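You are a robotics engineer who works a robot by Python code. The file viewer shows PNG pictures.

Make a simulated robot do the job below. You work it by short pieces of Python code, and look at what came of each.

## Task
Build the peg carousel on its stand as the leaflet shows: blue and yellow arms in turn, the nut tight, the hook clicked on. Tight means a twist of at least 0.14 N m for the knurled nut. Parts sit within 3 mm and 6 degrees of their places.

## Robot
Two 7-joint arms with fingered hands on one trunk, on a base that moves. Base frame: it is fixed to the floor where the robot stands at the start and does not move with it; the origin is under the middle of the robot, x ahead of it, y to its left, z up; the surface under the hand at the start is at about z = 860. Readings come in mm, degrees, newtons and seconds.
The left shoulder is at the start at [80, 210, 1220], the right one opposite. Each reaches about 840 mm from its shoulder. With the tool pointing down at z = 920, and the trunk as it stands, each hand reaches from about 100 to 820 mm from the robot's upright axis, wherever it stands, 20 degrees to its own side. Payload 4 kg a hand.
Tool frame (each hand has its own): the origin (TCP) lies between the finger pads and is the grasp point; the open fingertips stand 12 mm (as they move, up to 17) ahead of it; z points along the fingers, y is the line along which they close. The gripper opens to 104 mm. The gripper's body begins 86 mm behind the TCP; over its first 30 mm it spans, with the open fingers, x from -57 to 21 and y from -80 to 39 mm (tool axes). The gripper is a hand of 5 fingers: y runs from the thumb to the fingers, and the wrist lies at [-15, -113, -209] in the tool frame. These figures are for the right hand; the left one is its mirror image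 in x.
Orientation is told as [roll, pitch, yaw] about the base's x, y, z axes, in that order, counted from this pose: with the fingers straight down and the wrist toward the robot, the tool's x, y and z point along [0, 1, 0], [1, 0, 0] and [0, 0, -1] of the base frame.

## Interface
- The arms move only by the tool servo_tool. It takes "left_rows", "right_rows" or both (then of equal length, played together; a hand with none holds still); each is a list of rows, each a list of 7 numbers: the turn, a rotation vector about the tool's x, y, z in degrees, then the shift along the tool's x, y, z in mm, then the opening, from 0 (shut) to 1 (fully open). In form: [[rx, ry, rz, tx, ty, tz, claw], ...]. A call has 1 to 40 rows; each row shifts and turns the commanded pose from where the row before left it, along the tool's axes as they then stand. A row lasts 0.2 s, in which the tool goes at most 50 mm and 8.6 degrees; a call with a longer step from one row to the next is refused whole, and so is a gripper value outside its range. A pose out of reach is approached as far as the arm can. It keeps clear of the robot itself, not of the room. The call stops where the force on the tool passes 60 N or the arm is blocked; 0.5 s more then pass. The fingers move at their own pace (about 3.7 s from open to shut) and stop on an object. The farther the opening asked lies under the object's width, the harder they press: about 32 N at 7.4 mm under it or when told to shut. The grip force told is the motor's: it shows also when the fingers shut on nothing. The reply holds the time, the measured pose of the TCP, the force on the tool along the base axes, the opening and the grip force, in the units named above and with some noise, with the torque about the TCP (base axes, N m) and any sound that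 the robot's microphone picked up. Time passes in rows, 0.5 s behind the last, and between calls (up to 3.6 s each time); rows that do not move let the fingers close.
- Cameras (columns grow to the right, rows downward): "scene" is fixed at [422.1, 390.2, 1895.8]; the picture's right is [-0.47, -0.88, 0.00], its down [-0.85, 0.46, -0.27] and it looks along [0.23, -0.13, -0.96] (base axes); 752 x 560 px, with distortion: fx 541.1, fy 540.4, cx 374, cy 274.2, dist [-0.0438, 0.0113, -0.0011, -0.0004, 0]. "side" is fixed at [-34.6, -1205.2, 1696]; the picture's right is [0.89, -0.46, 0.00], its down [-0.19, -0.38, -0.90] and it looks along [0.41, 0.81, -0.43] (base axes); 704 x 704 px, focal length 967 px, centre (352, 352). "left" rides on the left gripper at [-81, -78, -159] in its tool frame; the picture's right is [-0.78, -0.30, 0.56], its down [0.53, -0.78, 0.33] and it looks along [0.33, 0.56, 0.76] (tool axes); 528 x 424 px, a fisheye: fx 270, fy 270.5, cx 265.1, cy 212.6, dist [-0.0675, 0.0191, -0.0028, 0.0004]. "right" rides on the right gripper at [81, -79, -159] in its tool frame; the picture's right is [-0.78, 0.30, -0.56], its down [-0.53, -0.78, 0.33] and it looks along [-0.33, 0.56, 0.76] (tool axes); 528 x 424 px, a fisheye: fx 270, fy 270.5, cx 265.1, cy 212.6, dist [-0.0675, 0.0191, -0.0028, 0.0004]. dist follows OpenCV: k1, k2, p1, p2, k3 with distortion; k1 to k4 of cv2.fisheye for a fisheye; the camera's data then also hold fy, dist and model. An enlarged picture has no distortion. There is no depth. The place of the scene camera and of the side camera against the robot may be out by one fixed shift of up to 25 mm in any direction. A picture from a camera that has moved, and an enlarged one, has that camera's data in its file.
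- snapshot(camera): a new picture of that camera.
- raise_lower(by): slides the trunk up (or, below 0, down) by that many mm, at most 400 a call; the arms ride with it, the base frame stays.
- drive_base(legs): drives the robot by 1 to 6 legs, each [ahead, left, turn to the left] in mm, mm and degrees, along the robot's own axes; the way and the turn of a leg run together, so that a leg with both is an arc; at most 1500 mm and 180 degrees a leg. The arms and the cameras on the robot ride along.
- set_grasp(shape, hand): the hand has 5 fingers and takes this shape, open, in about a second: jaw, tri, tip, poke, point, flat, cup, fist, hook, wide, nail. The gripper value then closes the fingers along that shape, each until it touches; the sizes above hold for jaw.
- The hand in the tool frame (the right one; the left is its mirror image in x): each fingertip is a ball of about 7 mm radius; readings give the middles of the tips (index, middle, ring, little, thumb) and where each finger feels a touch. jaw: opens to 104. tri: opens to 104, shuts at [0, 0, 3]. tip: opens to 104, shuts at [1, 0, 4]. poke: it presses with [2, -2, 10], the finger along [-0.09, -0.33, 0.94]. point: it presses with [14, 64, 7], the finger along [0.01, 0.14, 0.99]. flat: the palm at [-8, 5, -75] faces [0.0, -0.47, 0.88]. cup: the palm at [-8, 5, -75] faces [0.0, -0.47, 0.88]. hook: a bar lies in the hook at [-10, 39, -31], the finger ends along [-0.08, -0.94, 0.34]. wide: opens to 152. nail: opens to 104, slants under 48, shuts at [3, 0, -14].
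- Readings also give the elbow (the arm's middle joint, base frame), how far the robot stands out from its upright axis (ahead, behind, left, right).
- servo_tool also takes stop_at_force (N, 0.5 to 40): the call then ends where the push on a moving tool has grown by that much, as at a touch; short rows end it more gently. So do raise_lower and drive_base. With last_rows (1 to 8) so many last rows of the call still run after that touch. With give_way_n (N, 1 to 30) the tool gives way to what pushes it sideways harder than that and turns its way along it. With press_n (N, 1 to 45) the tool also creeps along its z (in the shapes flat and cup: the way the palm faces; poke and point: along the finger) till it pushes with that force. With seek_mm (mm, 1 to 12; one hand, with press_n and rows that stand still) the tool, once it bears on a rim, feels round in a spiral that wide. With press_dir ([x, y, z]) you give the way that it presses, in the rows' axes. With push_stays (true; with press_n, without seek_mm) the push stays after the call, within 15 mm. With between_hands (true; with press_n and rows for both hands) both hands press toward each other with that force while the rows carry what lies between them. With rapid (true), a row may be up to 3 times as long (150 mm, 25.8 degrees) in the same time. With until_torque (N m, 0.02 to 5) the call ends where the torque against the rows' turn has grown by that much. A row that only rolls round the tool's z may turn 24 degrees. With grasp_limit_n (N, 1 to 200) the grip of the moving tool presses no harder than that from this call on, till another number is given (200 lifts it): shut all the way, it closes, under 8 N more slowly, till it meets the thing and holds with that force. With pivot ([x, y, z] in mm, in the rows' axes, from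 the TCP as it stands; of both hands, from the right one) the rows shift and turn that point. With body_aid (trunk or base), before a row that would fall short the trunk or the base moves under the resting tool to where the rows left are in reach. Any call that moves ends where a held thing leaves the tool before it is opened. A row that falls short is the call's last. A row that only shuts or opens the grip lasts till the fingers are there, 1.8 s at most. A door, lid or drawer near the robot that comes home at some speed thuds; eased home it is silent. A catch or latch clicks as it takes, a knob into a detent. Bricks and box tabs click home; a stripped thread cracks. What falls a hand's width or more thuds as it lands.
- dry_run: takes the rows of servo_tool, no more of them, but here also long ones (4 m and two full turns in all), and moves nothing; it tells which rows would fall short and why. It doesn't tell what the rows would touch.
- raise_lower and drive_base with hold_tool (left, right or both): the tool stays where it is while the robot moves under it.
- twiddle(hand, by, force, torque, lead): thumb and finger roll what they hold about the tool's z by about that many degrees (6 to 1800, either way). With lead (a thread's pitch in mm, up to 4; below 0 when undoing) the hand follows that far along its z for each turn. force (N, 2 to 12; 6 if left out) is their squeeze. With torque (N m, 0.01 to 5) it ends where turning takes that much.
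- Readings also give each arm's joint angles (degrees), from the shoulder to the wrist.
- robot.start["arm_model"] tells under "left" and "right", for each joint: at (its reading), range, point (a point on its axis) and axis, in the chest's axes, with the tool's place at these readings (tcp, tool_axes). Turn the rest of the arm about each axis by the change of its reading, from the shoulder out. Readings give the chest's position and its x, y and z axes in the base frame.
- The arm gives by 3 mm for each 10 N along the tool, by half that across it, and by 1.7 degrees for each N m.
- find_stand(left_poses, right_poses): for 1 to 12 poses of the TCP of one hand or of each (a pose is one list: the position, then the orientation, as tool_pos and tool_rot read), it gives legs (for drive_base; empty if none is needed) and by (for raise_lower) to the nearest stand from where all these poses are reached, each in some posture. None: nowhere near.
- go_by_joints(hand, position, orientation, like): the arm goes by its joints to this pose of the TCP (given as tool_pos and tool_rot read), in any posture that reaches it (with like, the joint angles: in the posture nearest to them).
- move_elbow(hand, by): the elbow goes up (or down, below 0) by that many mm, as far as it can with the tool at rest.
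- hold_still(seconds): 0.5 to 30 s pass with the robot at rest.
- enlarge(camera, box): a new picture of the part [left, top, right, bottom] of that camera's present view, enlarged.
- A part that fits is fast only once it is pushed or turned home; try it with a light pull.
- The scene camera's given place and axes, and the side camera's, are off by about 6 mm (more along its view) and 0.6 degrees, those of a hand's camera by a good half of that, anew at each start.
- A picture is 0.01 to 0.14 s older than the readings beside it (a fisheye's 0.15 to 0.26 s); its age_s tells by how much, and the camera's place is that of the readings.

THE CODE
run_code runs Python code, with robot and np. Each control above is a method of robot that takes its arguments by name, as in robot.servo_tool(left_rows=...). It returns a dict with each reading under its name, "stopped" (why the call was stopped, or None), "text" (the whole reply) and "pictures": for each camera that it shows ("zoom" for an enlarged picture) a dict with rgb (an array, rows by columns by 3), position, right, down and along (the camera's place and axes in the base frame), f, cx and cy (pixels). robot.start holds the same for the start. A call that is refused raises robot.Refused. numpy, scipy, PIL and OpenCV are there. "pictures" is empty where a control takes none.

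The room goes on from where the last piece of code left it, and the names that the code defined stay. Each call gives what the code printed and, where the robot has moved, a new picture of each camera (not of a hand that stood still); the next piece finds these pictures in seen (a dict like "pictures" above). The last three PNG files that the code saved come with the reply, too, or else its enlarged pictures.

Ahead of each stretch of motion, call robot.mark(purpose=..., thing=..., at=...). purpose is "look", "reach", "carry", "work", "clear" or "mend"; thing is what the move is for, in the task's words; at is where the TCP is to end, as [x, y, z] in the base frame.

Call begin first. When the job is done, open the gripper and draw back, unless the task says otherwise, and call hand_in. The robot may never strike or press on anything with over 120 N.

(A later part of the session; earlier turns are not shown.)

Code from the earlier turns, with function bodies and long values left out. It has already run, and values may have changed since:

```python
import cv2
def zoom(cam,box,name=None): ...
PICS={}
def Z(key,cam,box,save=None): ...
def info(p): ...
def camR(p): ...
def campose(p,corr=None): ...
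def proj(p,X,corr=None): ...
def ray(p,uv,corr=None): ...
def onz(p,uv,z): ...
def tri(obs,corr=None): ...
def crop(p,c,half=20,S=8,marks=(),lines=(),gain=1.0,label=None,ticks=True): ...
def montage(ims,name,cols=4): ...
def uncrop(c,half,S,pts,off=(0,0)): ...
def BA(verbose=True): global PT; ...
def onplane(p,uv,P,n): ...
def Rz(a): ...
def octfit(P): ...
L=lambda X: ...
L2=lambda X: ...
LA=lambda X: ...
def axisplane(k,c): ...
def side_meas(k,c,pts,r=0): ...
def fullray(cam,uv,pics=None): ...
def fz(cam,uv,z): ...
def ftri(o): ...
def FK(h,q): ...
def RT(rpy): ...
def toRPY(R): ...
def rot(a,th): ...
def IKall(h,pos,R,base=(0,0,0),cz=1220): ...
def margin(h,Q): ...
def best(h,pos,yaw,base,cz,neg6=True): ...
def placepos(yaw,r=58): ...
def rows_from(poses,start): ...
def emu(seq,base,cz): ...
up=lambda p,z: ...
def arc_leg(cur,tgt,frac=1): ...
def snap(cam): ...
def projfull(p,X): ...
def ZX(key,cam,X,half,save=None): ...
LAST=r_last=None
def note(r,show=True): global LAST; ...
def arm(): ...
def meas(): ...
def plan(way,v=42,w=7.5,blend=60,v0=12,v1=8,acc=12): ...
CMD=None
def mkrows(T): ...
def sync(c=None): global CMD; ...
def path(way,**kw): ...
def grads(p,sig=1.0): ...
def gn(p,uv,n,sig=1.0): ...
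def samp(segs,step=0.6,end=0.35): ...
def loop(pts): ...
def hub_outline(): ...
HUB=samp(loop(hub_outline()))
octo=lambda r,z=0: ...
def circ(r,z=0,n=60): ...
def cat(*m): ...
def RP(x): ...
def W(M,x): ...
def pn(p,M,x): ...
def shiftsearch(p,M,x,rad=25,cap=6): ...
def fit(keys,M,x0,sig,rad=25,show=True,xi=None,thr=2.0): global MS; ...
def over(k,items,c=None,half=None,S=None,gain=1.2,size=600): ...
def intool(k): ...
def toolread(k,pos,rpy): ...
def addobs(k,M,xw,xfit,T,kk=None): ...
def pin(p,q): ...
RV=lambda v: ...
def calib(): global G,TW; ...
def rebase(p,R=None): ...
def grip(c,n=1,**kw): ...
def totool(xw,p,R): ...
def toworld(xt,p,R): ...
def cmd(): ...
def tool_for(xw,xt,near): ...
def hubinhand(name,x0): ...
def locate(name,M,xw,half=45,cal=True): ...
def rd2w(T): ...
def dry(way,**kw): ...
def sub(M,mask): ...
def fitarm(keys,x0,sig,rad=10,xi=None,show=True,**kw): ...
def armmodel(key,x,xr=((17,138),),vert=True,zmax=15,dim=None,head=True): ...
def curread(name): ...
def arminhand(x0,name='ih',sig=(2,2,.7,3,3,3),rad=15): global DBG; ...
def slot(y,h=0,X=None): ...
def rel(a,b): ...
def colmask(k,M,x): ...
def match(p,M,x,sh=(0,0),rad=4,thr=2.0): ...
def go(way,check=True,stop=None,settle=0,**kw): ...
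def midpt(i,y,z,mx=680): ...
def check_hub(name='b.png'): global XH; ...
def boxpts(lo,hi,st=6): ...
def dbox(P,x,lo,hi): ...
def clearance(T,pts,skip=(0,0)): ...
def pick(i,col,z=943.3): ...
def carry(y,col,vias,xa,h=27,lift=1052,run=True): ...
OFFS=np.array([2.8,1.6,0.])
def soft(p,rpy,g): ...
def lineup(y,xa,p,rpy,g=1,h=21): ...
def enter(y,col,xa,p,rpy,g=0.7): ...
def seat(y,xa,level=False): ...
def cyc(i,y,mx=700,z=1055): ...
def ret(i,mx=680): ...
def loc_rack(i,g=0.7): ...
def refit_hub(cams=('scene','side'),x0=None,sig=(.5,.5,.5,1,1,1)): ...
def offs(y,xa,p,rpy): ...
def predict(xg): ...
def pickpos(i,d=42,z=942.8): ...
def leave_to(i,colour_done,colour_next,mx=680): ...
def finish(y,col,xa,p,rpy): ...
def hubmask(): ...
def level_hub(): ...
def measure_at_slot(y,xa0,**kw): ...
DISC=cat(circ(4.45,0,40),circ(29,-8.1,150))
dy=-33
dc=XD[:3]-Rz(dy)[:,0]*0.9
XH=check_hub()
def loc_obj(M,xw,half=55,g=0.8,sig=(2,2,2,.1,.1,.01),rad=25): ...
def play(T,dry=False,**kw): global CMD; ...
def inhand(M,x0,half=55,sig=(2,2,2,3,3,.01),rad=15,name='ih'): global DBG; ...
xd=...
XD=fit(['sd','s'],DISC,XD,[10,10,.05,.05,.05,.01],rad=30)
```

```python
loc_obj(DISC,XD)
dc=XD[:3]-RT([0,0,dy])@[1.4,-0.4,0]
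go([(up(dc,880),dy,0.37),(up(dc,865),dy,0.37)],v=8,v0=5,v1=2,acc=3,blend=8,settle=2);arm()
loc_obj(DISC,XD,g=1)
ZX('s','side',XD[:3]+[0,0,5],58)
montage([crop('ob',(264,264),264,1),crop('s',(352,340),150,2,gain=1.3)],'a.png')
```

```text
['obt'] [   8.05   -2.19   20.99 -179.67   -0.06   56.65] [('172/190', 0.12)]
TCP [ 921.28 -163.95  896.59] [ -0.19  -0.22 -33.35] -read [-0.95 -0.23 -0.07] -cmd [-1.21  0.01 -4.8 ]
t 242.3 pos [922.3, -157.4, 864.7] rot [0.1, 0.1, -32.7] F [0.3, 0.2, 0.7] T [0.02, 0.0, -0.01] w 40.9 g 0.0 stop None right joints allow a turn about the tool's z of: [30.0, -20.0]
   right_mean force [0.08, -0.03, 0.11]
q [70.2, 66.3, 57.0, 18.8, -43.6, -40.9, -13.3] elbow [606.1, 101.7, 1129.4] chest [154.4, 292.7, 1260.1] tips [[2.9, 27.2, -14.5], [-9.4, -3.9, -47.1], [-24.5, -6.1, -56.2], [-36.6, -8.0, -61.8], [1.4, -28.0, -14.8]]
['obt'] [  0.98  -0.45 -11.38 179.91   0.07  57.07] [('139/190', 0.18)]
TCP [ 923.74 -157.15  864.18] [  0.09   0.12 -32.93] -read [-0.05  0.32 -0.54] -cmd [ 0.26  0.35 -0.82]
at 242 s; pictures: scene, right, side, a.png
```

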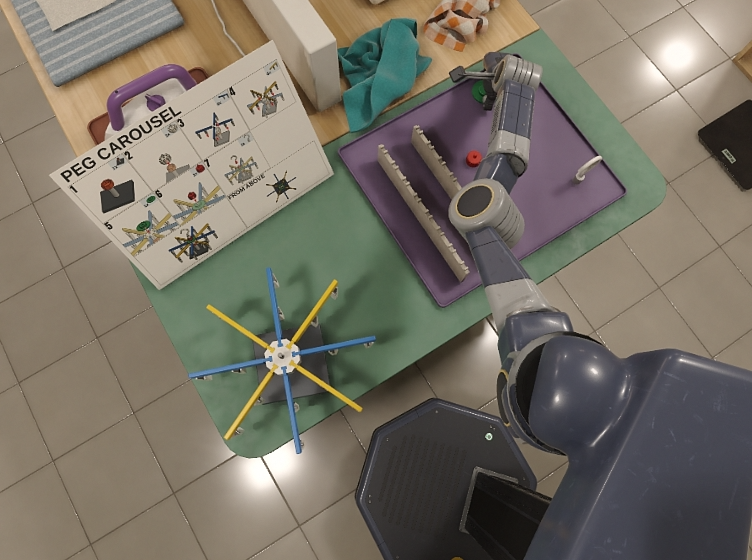

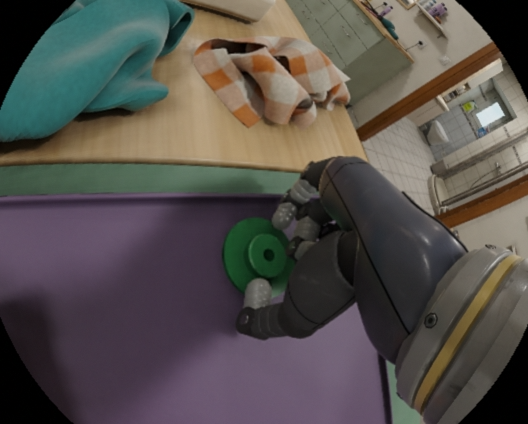

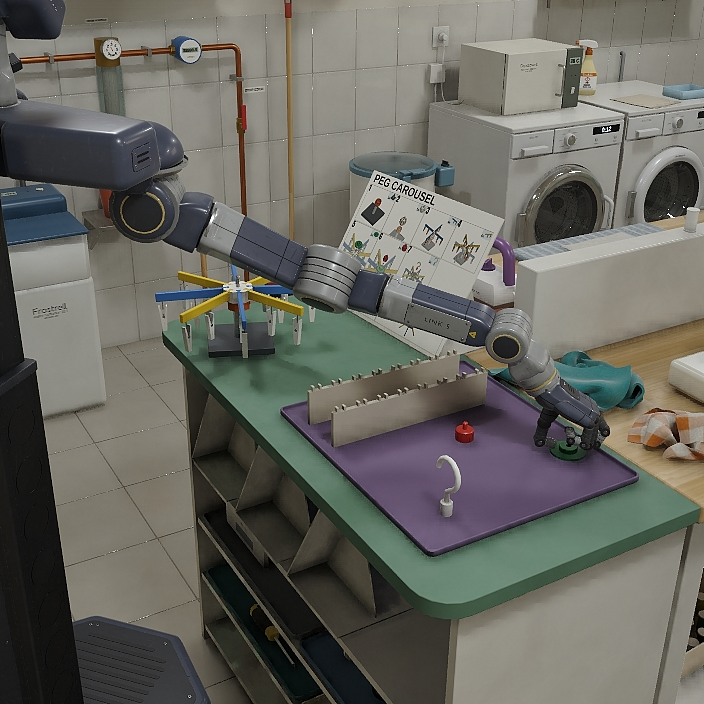

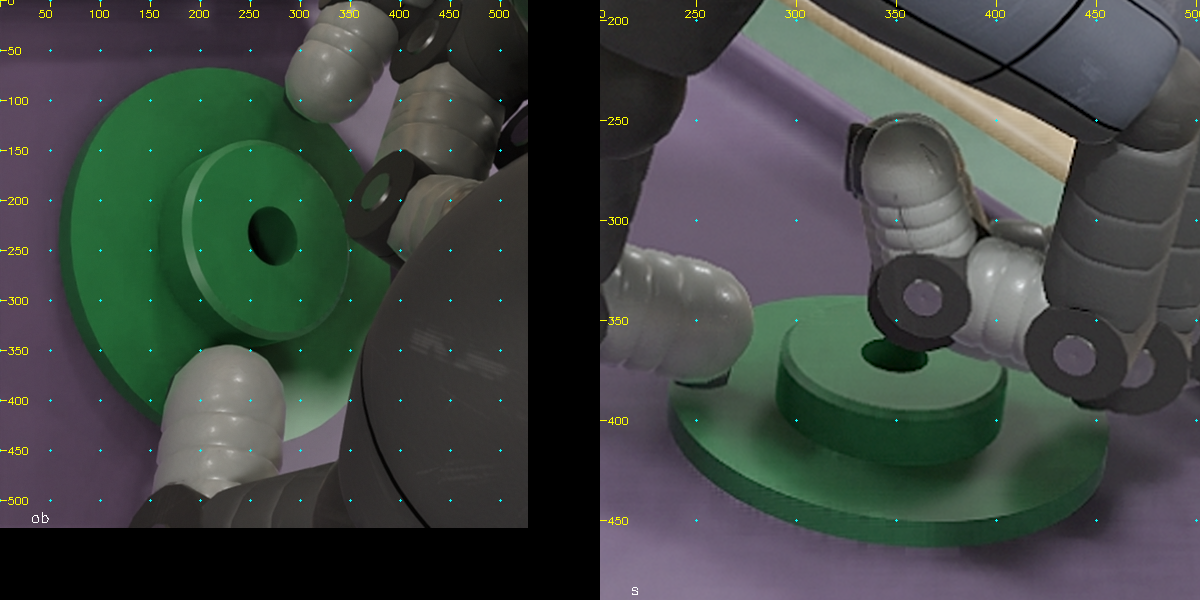

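```python
dc=XD[:3]-RT([0,0,dy])@[1.8,-0.4,0]
T=path([(up(dc,862),dy,0.37)],v=1.2,v0=1.2,v1=1.2);T=np.vstack([T]+[T[-1:]]*3)
play(T,press_n=3)
grip(0,8,press_n=3,grasp_limit_n=5);arm()
xd=inhand(DISC,totool(XD,*cmd()))
ZX('s','side',XD[:3]+[0,0,5],58)
montage([DBG,crop('s',(352,340),150,2,gain=1.3)],'a.png')
```

```text
t 243.8 pos [922.6, -157.7, 859.0] rot [0.1, 0.1, -32.7] F [-0.1, 0.1, 2.4] T [0.01, -0.02, 0.04] w 33.4 g 2.6 stop None right joints allow a turn about the tool's z of: [30.0, -20.0]
   right_mean force [0.11, 0.12, 2.41]
   right_touch [[5.7, 19.1, -8.5], None, None, None, [-0.8, -22.7, -9.4]]
t 245.7 pos [922.7, -157.4, 860.5] rot [0.1, 0.0, -32.7] F [0.4, 1.2, 1.3] T [-0.02, -0.03, 0.01] w 26.0 g 5.0 stop None right joints allow a turn about the tool's z of: [30.0, -20.0]
   right_mean force [-0.26, -0.04, 3.24]
   right_touch [[2.0, 14.8, -10.8], None, None, None, [2.9, -15.4, -12.9]]
q [70.8, 66.1, 56.7, 17.7, -43.6, -40.1, -13.0] elbow [608.5, 95.4, 1130.8] chest [153.8, 293.2, 1260.1] tips [[2.8, 20.4, -13.4], [-8.8, -2.6, -56.9], [-25.0, -5.1, -63.4], [-36.7, -5.7, -68.4], [1.8, -20.4, -15.8]]
['iht'] [   1.59    0.02  -14.98 -179.96    0.09   57.  ] [('128/190', 0.17)]
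at 246 s; pictures: scene, right, side, a.png
```

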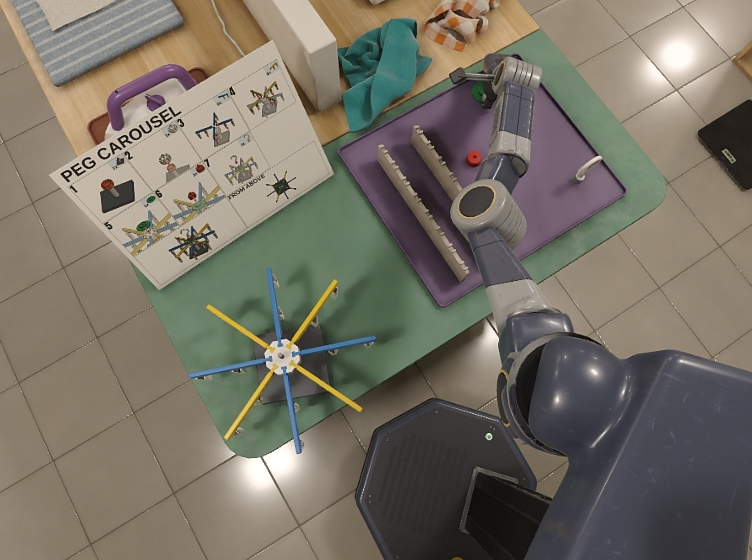

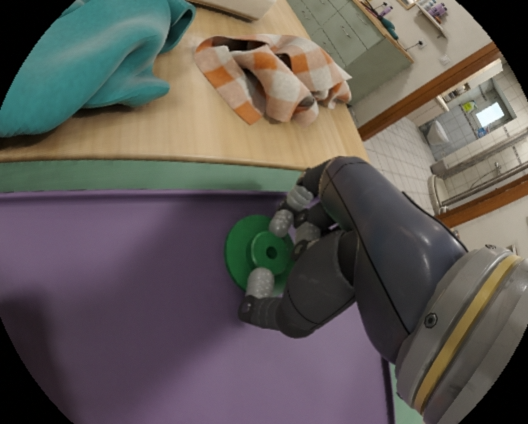

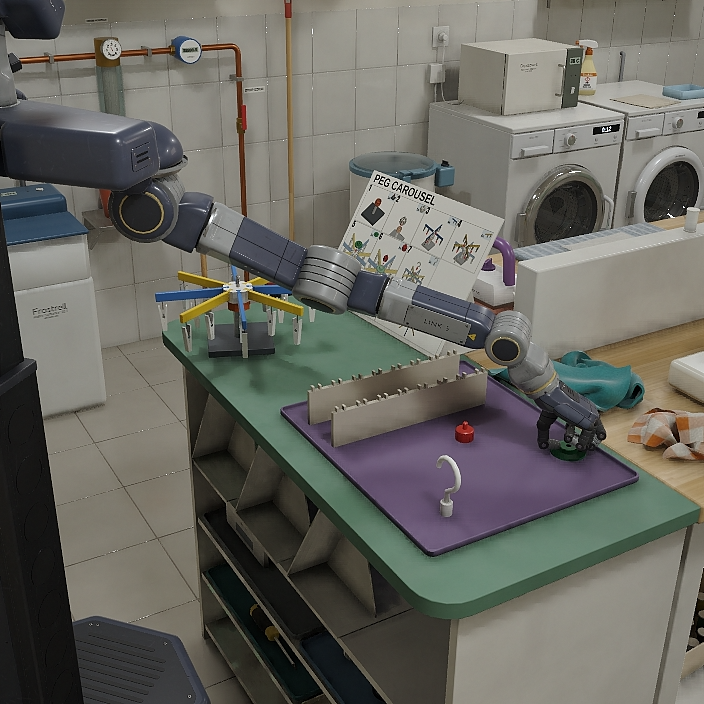

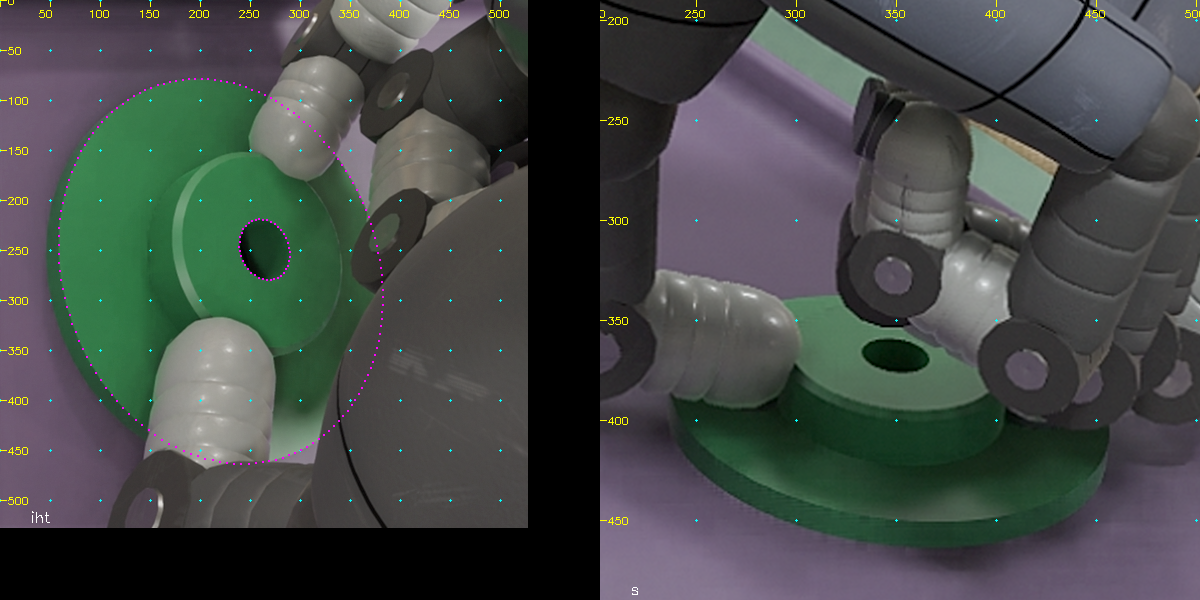

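```python
robot.mark(purpose='carry',thing='green disc',at=[598,476,982])
CMD[2]=860.3
go([(CMD[:3]+[0,0,14],CMD[3:6],0)],v=8,v0=8,v1=8,check=False,settle=1);arm()
xd=inhand(DISC,xd,sig=(3,3,3,8,8,.01),rad=25)
ZX('s','side',toworld(xd,*cmd())[:3],58)
montage([DBG,crop('s',(352,340),150,2,gain=1.3)],'a.png')
```

```text
t 246.5 pos [922.8, -156.6, 872.8] rot [0.1, 0.1, -32.7] F [-0.2, -0.1, 1.0] T [0.02, 0.01, 0.02] w 24.8 g 4.6 stop None right joints allow a turn about the tool's z of: [30.0, -20.0]
   right_touch [[1.2, 14.7, -11.6], None, None, None, [3.3, -13.4, -14.0]]
q [69.1, 66.3, 57.1, 21.5, -42.5, -42.7, -14.4] elbow [605.7, 103.5, 1127.6] chest [154.3, 293.0, 1260.0] tips [[3.1, 19.5, -14.2], [-8.8, -2.6, -56.9], [-25.0, -5.1, -63.4], [-36.7, -5.7, -68.4], [2.9, -20.3, -15.0]]
['iht'] [   1.87    0.12  -14.37 -179.32    0.19   57.  ] [('130/190', 0.16)]
at 246 s; pictures: scene, right, side, a.png
```

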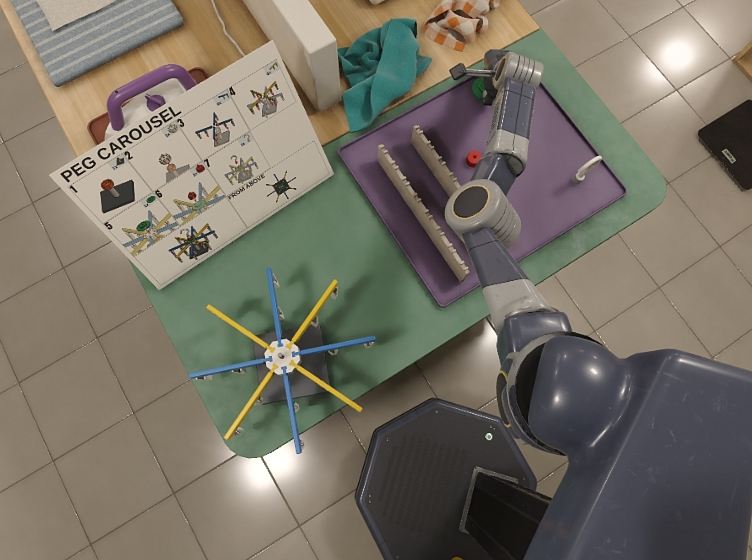

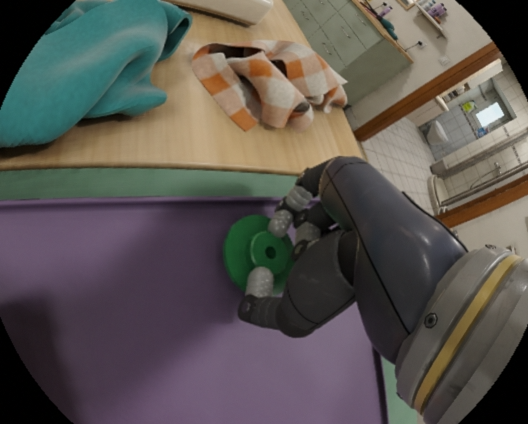

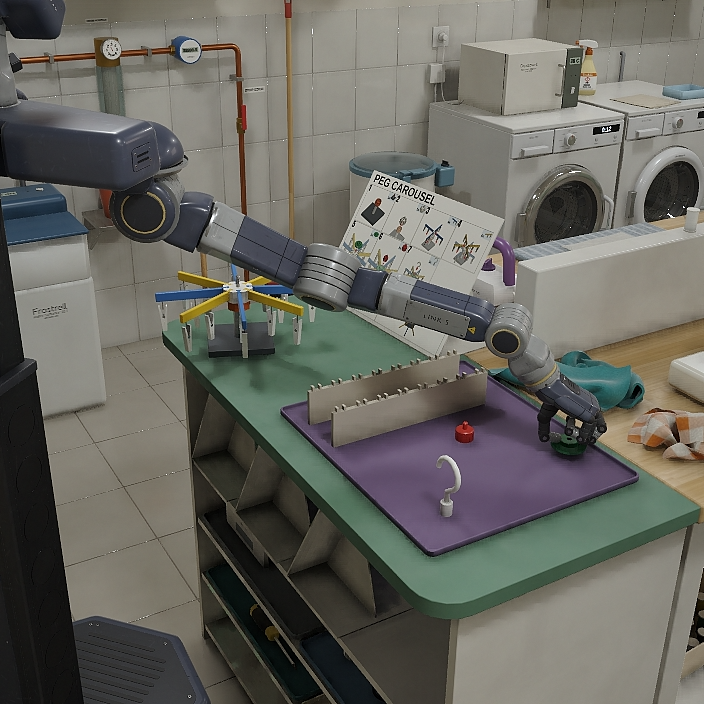

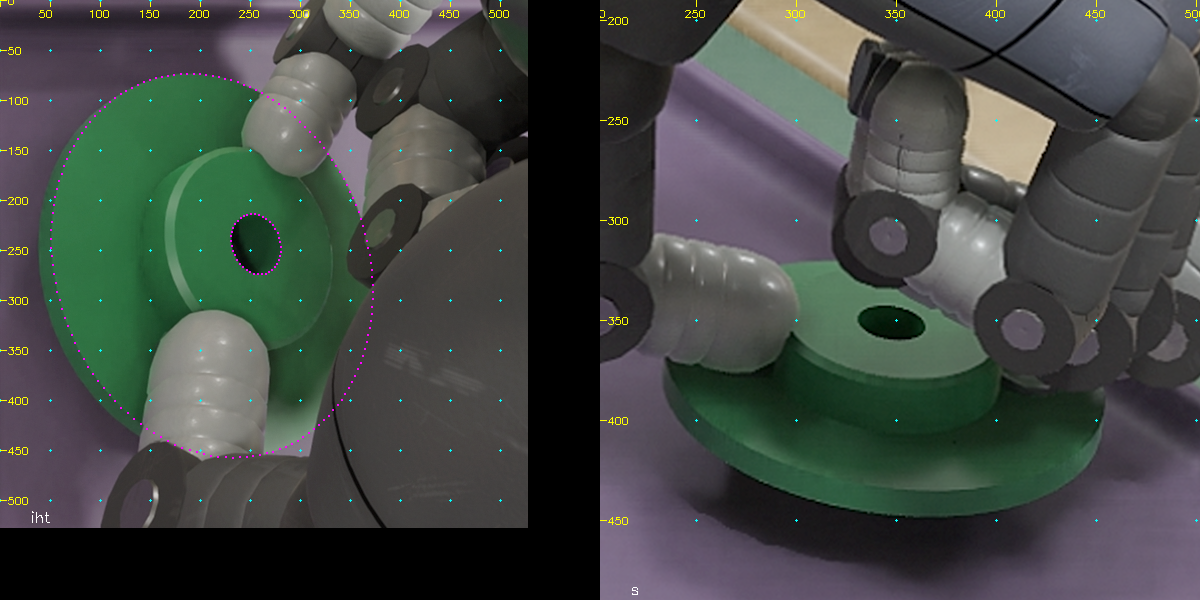

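```python
note(robot.hold_still(seconds=1.0))
x2=inhand(DISC,xd,sig=(3,3,3,8,8,.01));dpx=proj(PICS['iht'],x2[:3])-proj(PICS['iht'],xd[:3]);print('drift px',dpx)
if np.linalg.norm(dpx)<0.8:
    note(robot.raise_lower(by=110));CMD[2]+=110
    x3=inhand(DISC,x2,sig=(3,3,3,8,8,.01));dpx=proj(PICS['iht'],x3[:3])-proj(PICS['iht'],x2[:3]);print('drift px',dpx)
    if np.linalg.norm(dpx)<0.8 and not LAST['stopped']:
        xd=x3
        def onstud(h,yaw=0): return np.r_[XH[:3]+RP(XH)@[0,0,h],0,0,yaw]
        tp,trpy=tool_for(onstud(24.5+12.1+7,15),xd,-18);print(tp,trpy)
        off=OFFS-(CMD[:3]-np.array(LAST['right_tool_pos']));off[2]=0
        go([((830,0,1010),-30,0),((690,290,1030),-22,0),(up(tp,1030)-off,trpy,0),(tp-off,trpy,0)],v=34,blend=[80,100,16],v0=8,v1=3,acc=7,settle=4);arm();CMD[:3]+=off
        xd=inhand(DISC,xd,sig=(3,3,3,8,8,.01),half=75);k='iht';Tr=curread('ih')
        XH=refit_hub(('side',),x0=np.r_[XH[:2],982.9,0.15,-0.05,XH[5]],sig=(.1,.1,.02,.02,.02,.1))
        ZX('scene','scene',toworld(xd,*cmd())[:3],58)
        xw=toworld(xd,*Tr);print(xw,toworld(xd,*cmd()))
        montage([over(k,[(DISC,xd),(HUB,totool(XH,*Tr))],c=(264,264),half=264),over('side',[(DISC,xw)],half=130,S=2),over('scene',[(DISC,xw)],half=130,S=2)],'a.png')
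```

```text
t 247.5 pos [922.8, -157.0, 872.6] rot [0.1, 0.1, -32.7] F [-0.4, 0.1, 0.3] T [-0.02, 0.02, 0.01] w 24.8 g 5.3 stop None
   right_mean force [0.01, -0.11, 0.12]
   right_touch [[0.9, 13.1, -11.4], None, None, None, [3.4, -13.9, -14.0]]
['iht'] [   1.93    0.14  -14.29 -179.02    0.15   57.  ] [('128/190', 0.2)]
drift px [-0.58 -0.22]
t 249.4 pos [922.7, -157.1, 982.4] rot [0.1, 0.1, -32.7] F [0.9, 1.4, -0.6] T [0.0, 0.01, -0.01] w 24.8 g 4.5 stop None
   right_touch [[1.2, 14.0, -11.0], None, None, None, [4.2, -14.4, -13.8]]
['iht'] [   1.76    0.39  -13.84 -179.16    0.17   57.  ] [('129/190', 0.13)]
drift px [-0.38 -0.19]
[ 596.88  474.05 1012.76] [ -0.8   -0.32 -18.  ]
t 256.3 pos [592.0, 471.4, 1013.1] rot [-0.7, -0.4, -17.7] F [0.3, 0.4, -0.1] T [0.01, -0.03, 0.0] w 24.4 g 5.3 stop None right joints allow a turn about the tool's z of: [140.0, -130.0]
   right_mean force [-0.13, -0.06, -0.06]
   right_touch [[0.6, 13.8, -10.8], None, None, None, [2.6, -15.5, -13.1]]
q [-80.1, 40.4, 82.9, 100.9, -70.2, -79.1, 50.1] elbow [231.8, 346.2, 1140.8] chest [152.4, 294.4, 1369.3] tips [[3.1, 19.5, -14.2], [-8.8, -2.6, -56.9], [-25.0, -5.1, -63.4], [-36.7, -5.7, -68.4], [1.3, -20.0, -15.0]]
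['iht'] [   1.63   -0.06  -13.87 -179.29    0.38   57.  ] [('131/190', 0.13)]
['side'] [597.83 475.86 982.9    0.15  -0.05 -17.06] [('579/664', 0.18)]
[ 596.04  474.74 1026.58   -0.16   -0.27   14.98] [ 597.32  475.83 1026.61   -0.14   -0.22   15.  ]
at 256 s; pictures: scene, right, left, side, a.png
```

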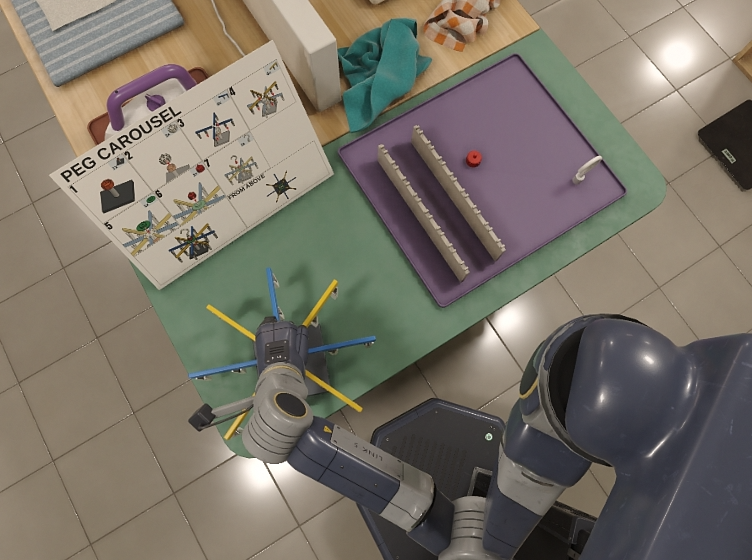

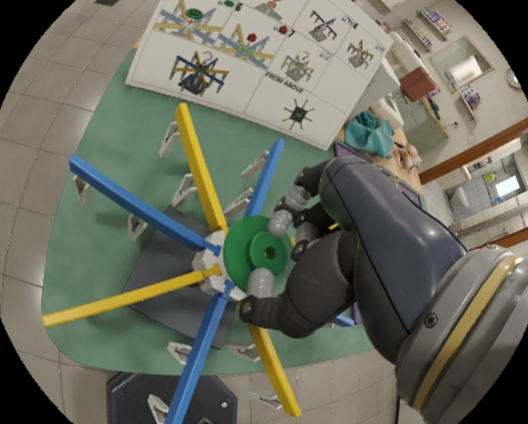

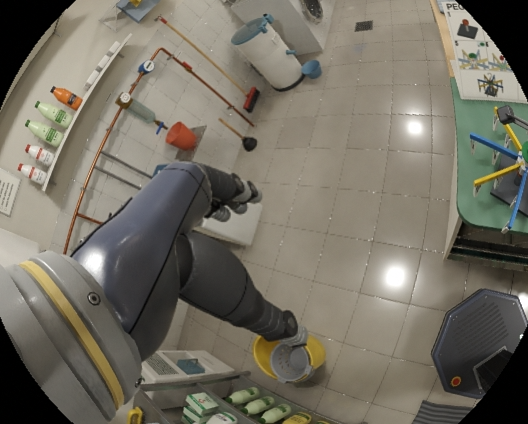

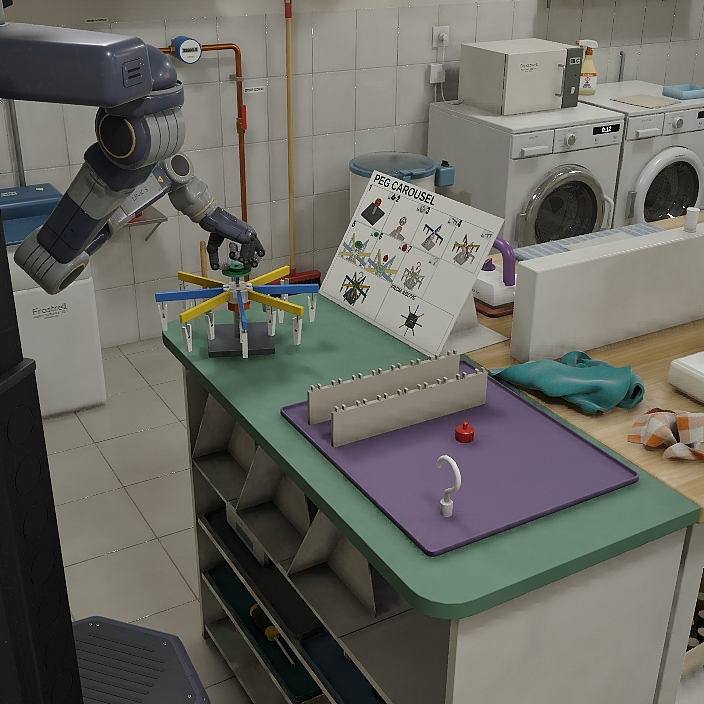

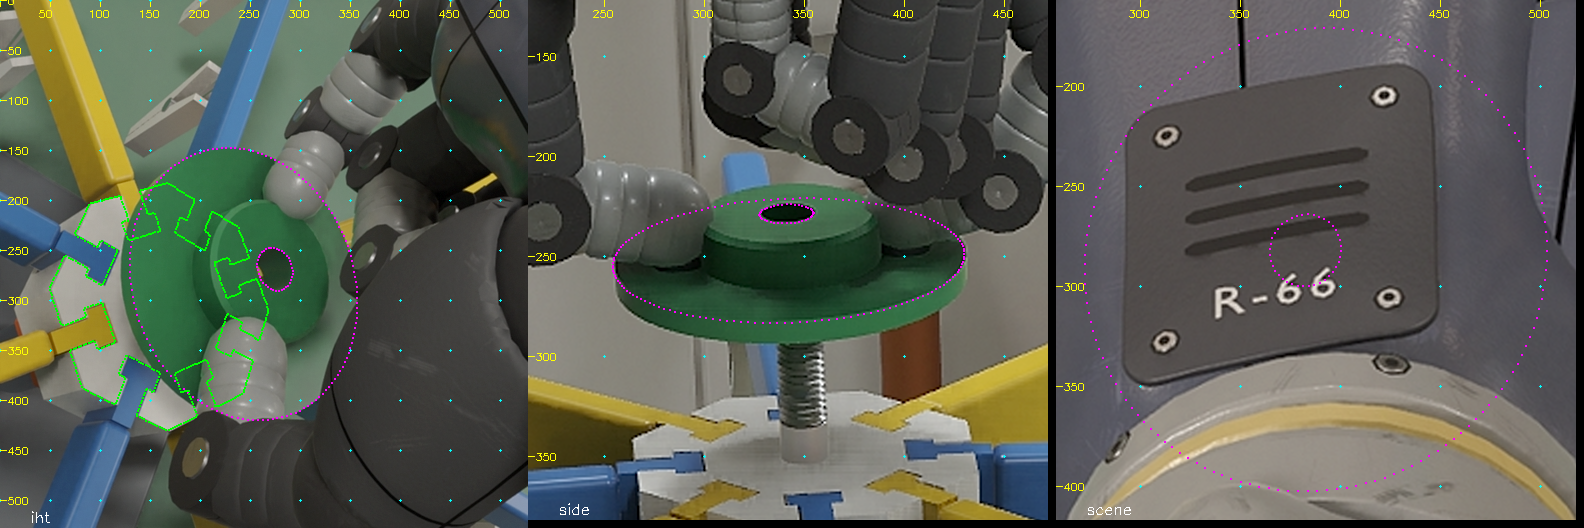

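```python
def measure_on_axis(M,x0,hide,sig=(3,3,3,8,8,.01),Ms=None,ref=None,half=75):
    Mr,Xr=ref or (HUB,XH)
    ZX('ih','right',(toworld(x0,*cmd())[:3]+Xr[:3])/2,half);k=intool('ih');Tr=curread('ih')
    x=fit(k,M(k,x0) if callable(M) else M,x0,sig,rad=12)
    hull=cv2.convexHull(proj(PICS[k],hide@RP(x).T+x[:3]).astype(np.float32));h0_=totool(Xr,*Tr)
    Mh=sub(Mr,np.array([cv2.pointPolygonTest(hull,(float(u),float(v)),True)<-5 for u,v in proj(PICS[k],W(Mr,h0_)[0])]))
    xh_=fit(k,Mh,h0_,(1.5,1.5,1,.12,.12,.3 if ref is None else .01),rad=15)
    p,rpy=tool_for(Xr,xh_,CMD[5]);print('TCP',p,rpy,'-read',p-Tr[0],'-cmd',p-CMD[:3])
    xw=toworld(x,p,RT(rpy));print('HANDCAM rel hub',xw[:3]-XH[:3],RP(xw)[:2,2]*57.3)
    ZX('side','side',xw[:3],58);m=M('side',xw) if callable(M) else M
    xs=fit('side',m,xw,[.7,.7,1,.5,.5,.01],rad=8);print('SIDE rel hub',xs[:3]-XH[:3],RP(xs)[:2,2]*57.3)
    montage([over(k,[(M(k,x) if callable(M) else M,x),(Mh,xh_)],c=(264,264),half=230),over('side',[(m,xs)],half=115,S=2)],'a.png')
    d=xs[:3]-xw[:3]
    return x,(p+0.6*d if np.linalg.norm(d)<2.5 else p),rpy
DH=np.vstack([circ(29,-12)[0],circ(29,-8)[0],circ(15,0)[0]])
xd,p,rpy=measure_on_axis(DISC,xd,DH)
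soft(p,rpy,0.9);tp,trpy=tool_for(onstud(24.5+12.1+2,15),xd,-18)
go([(tp,trpy,0)],v=2.5,v0=2.5,v1=1,acc=1,check=False,settle=3)
xd,p,rpy=measure_on_axis(DISC,xd,DH)
```

```text
['iht'] [   1.64   -0.09  -13.92 -179.27    0.41   57.  ] [('134/190', 0.15)]
['iht'] [   3.54    0.98   29.08 -179.06   -0.32   89.01] [('276/277', 0.12)]
TCP [ 595.74  473.23 1012.02] [ -0.79  -0.38 -18.04] -read [ 0.12  0.27 -0.71] -cmd [-1.14 -0.82 -0.74]
HANDCAM rel hub [-1.7  -0.83 43.02] [-0.32  0.06]
['side'] [ 596.21  474.45 1023.14    0.12   -0.38   14.96] [('109/190', 0.23)]
SIDE rel hub [-1.63 -1.41 40.24] [-0.34 -0.21]
t 257.5 pos [594.5, 471.8, 1008.2] rot [-0.7, -0.4, -17.7] F [0.0, -0.5, -0.5] T [0.0, -0.01, -0.01] w 24.3 g 4.9 stop None right joints allow a turn about the tool's z of: [140.0, -130.0]
   right_mean force [-0.17, -0.24, -0.04]
   right_touch [[-0.3, 13.0, -10.7], None, None, None, [3.9, -14.9, -13.2]]
['iht'] [   1.73   -0.24  -13.92 -180.21    0.73   57.  ] [('129/190', 0.15)]
['iht'] [   2.96   -0.77   24.69 -179.11   -0.35   89.01] [('231/250', 0.12)]
TCP [ 597.57  473.16 1007.62] [ -0.73  -0.41 -18.04] -read [ 0.11 -0.12 -0.49] -cmd [ 0.27 -0.83  0.02]
HANDCAM rel hub [ 0.01 -0.78 38.62] [-0.93  0.84]
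['side'] [ 597.53  474.68 1018.93   -0.79   -0.64   14.97] [('113/190', 0.25)]
SIDE rel hub [-0.3  -1.18 36.04] [-0.82  0.6 ]
at 258 s; pictures: scene, right, side, a.png
```

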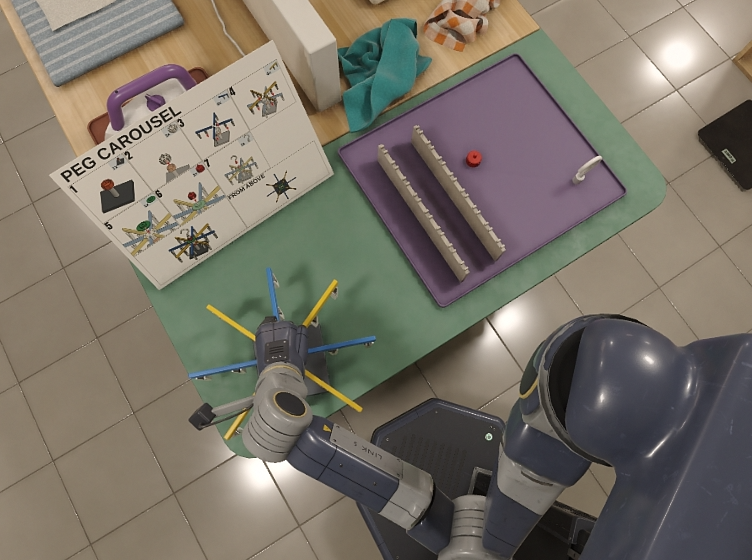

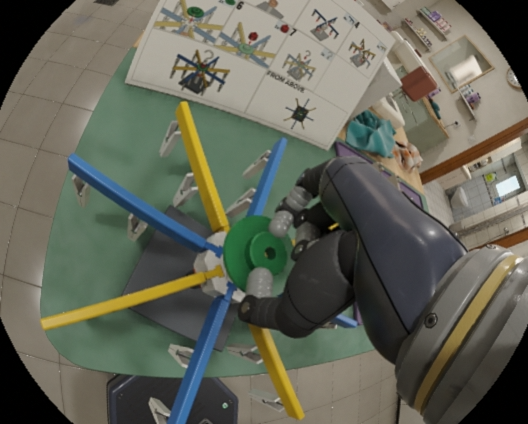

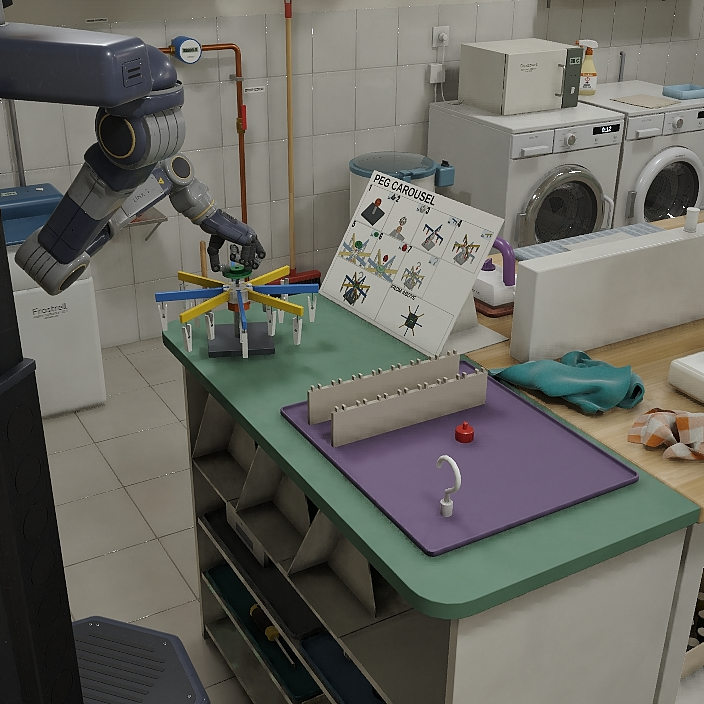

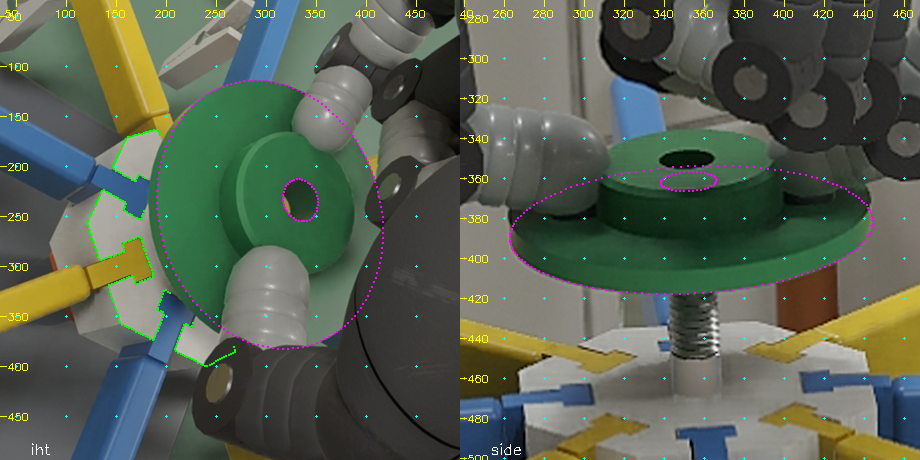

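```python
soft(p+[-0.2,0.4,0.5],rpy,0.7)
t1,trpy=tool_for(onstud(24.5+12.1+0.5,15),xd,-18);t2,_=tool_for(onstud(11.5,15),xd,-18)
robot.mark(purpose='carry',thing='green disc',at=[float(v) for v in t2])
go([(t1,trpy,0),(t2,trpy,0)],v=2.6,v0=1,v1=1,acc=.35,blend=.5,check=False,settle=1,stop=2.5);arm()
x2=inhand(DISC,xd,sig=(3,3,3,8,8,.01));ZX('side','side',XH[:3],58)
montage([DBG,crop('side',(352,340),130,2,gain=1.3)],'a.png')
```

```text
t 261.1 pos [593.2, 472.3, 980.9] rot [-0.2, 1.1, -17.9] F [0.9, 0.1, 0.7] T [-0.03, 0.03, 0.01] w 24.7 g 5.0 stop None right joints allow a turn about the tool's z of: [140.0, -110.0]
   right_touch [[-0.2, 14.2, -9.0], None, None, None, [2.8, -13.8, -13.3]]
q [-81.4, 37.6, 86.3, 98.1, -66.5, -76.3, 53.2] elbow [232.7, 331.4, 1131.9] chest [152.6, 294.6, 1369.3] tips [[1.9, 19.1, -13.3], [-8.8, -2.6, -56.9], [-25.0, -5.1, -63.4], [-36.7, -5.7, -68.4], [2.0, -19.8, -15.8]]
['iht'] [   1.57    0.1   -13.9  -179.5     1.3    57.  ] [('121/190', 0.22)]
at 261 s; pictures: scene, right, side, a.png
```

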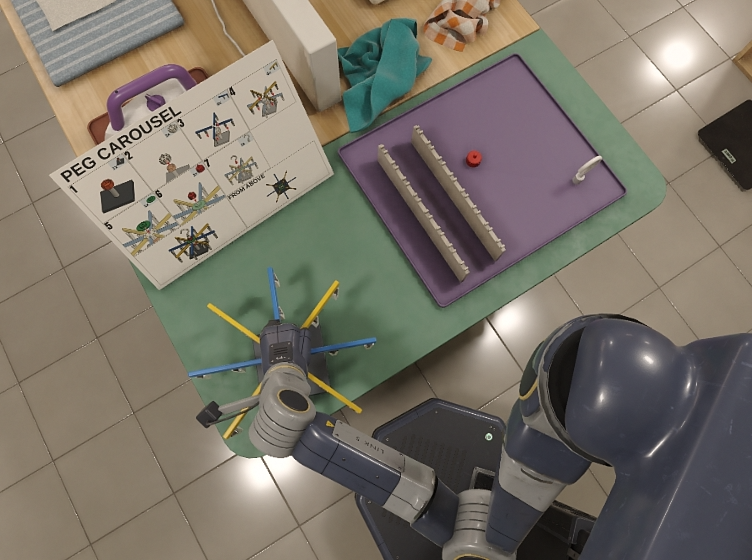

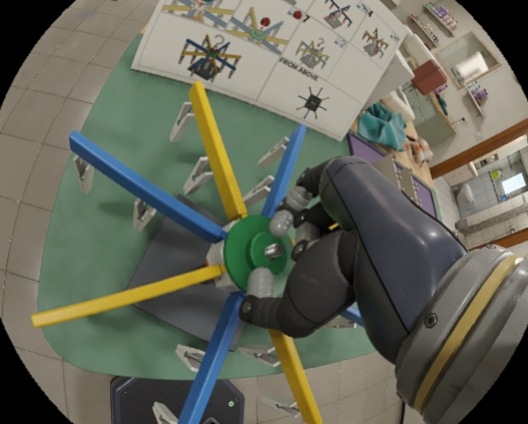

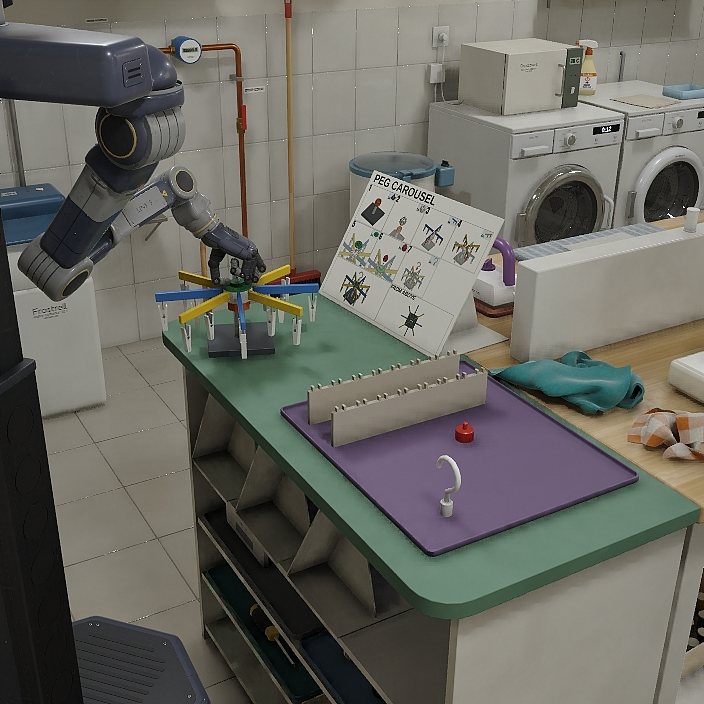

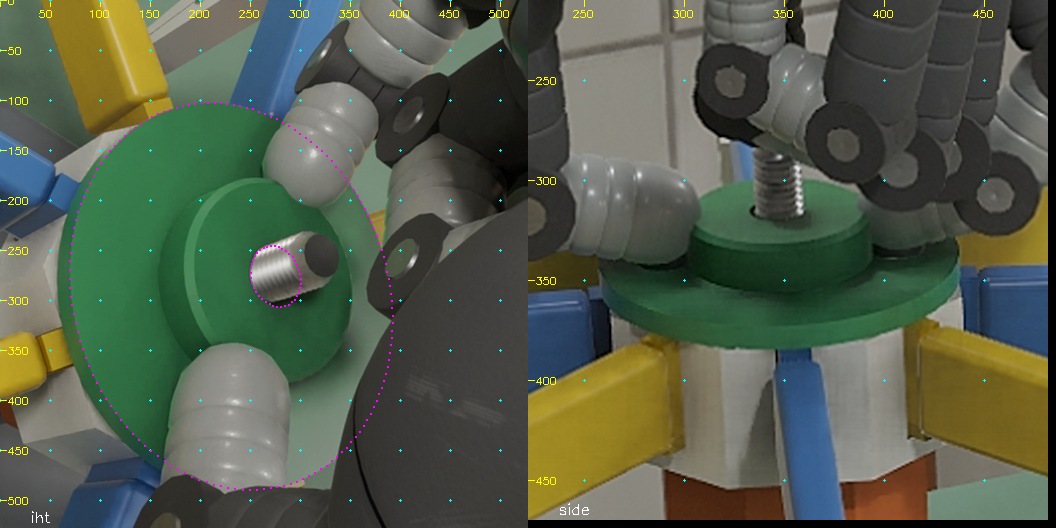

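```python
def cylsil(key,x,r,z0,z1,n=20):
    c=RP(x).T@(campose(PICS[key])[1]-x[:3]);a=np.arctan2(c[1],c[0]);b=np.arccos(r/np.hypot(c[0],c[1]))
    return cat(*[(np.c_[np.tile([r*np.cos(a+s*b),r*np.sin(a+s*b)],(n,1)),np.linspace(z0,z1,n)],np.tile([0,0,1.],(n,1))) for s in (1,-1)])
def arcs(key,x,r,z,near,n=80):
    c=RP(x).T@(campose(PICS[key])[1]-x[:3]);M=circ(r,z,n);d=M[0][:,:2]@c[:2]/np.linalg.norm(c[:2])/r
    return sub(M,d>0.3 if near else d<-0.1)
def NUT(key,x):  # origin: top of the pin
    return cat(circ(2.7,0,24),cylsil(key,x,4.0,-2,-11,12),arcs(key,x,4,-1.3,True,30),arcs(key,x,4,-12.2,True,30),arcs(key,x,15,-13.7,True),arcs(key,x,15,-13.7,False),arcs(key,x,15,-31.2,True))
XN=np.r_[PT['nutpin'],0,0,0]
XN=fit(['sc_hub','si_rackA'],[NUT(k,XN) for k in ('sc_hub','si_rackA')],XN,[1,1,1,.05,.05,.01],rad=3)
montage([over(k,[(NUT(k,XN),XN)],size=500) for k in ('sc_hub','si_rackA')],'b.png')
robot.mark(purpose='clear',thing='green disc',at=[float(v) for v in up(CMD,1030)])
grip(0.38)
go([(up(CMD,1025),CMD[3:6],0.42),((625,410,1035),-20,0.6)],v=30,blend=20,v0=8,v1=20)
robot.mark(purpose='reach',thing='knurled nut',at=[float(v) for v in up(XN,878)])
note(robot.set_grasp(shape='tip',hand='right'));CMD[6]=1
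ny=-25
off=0.7*(np.array([1,1.0,0])-(CMD[:3]-np.array(LAST['right_tool_pos'])))
go([((740,150,1020),ny,0.6),(up(XN,1000)-off,ny,0.44),(up(XN,903)-off,ny,0.44)],v=45,blend=[100,50],v0=20,v1=3,acc=10,settle=2);arm();CMD[:3]+=off
ZX('ob','right',XN[:3],55);k=intool('ob');loc_obj(NUT(k,totool(XN,*cmd())),XN)
```

```text
['sc_hub', 'si_rackA'] [794.78 -45.59 894.81   0.01  -0.     0.  ] [('158/174', 0.15), ('155/173', 0.16)]
t 262.6 pos [593.2, 472.1, 980.8] rot [-0.2, 1.1, -17.9] F [0.2, 0.5, 0.2] T [-0.06, -0.01, 0.02] w 42.2 g 0.1 stop None right joints allow a turn about the tool's z of: [140.0, -110.0]
   right_mean force [0.38, 0.3, 0.53]
   right_touch [[5.3, 24.7, -7.3], None, None, None, None]
t 264.2 pos [620.9, 407.0, 1034.2] rot [-0.4, 0.5, -19.6] F [0.4, -0.1, 0.6] T [-0.02, -0.01, 0.01] w 61.7 g 0.1 stop None right joints allow a turn about the tool's z of: [160.0, -110.0]
t 265.1 pos [620.8, 407.4, 1034.2] rot [-0.3, 0.5, -19.6] F [0.5, -0.1, 0.1] T [0.01, 0.05, 0.03] w 94.6 g 0.1 stop None
t 269.8 pos [795.3, -46.0, 900.8] rot [-0.2, 0.1, -24.5] F [0.1, 0.5, -0.6] T [-0.01, 0.0, 0.01] w 45.5 g 0.2 stop None right joints allow a turn about the tool's z of: [110.0, -90.0]
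   right_mean force [0.07, -0.02, 0.24]
q [37.9, 34.9, 68.6, 69.7, -10.7, -53.8, -37.9] elbow [515.7, 238.4, 1118.0] chest [152.3, 292.6, 1369.8] tips [[-0.4, 30.0, 4.6], [-9.0, -4.5, -46.9], [-25.5, -6.4, -54.8], [-36.1, -8.1, -62.5], [-0.4, -30.7, 2.6]]
['obt'] [  -0.96   -2.05    6.21 -179.86    0.22   65.26] [('162/174', 0.21)]
TCP [797.06 -45.56 901.01] [ -0.22   0.14 -24.74] -read [ 0.49 -0.28  0.94] -cmd [ 2.28  0.03 -1.99]
at 270 s; pictures: scene, right, side, b.png, a.png
```

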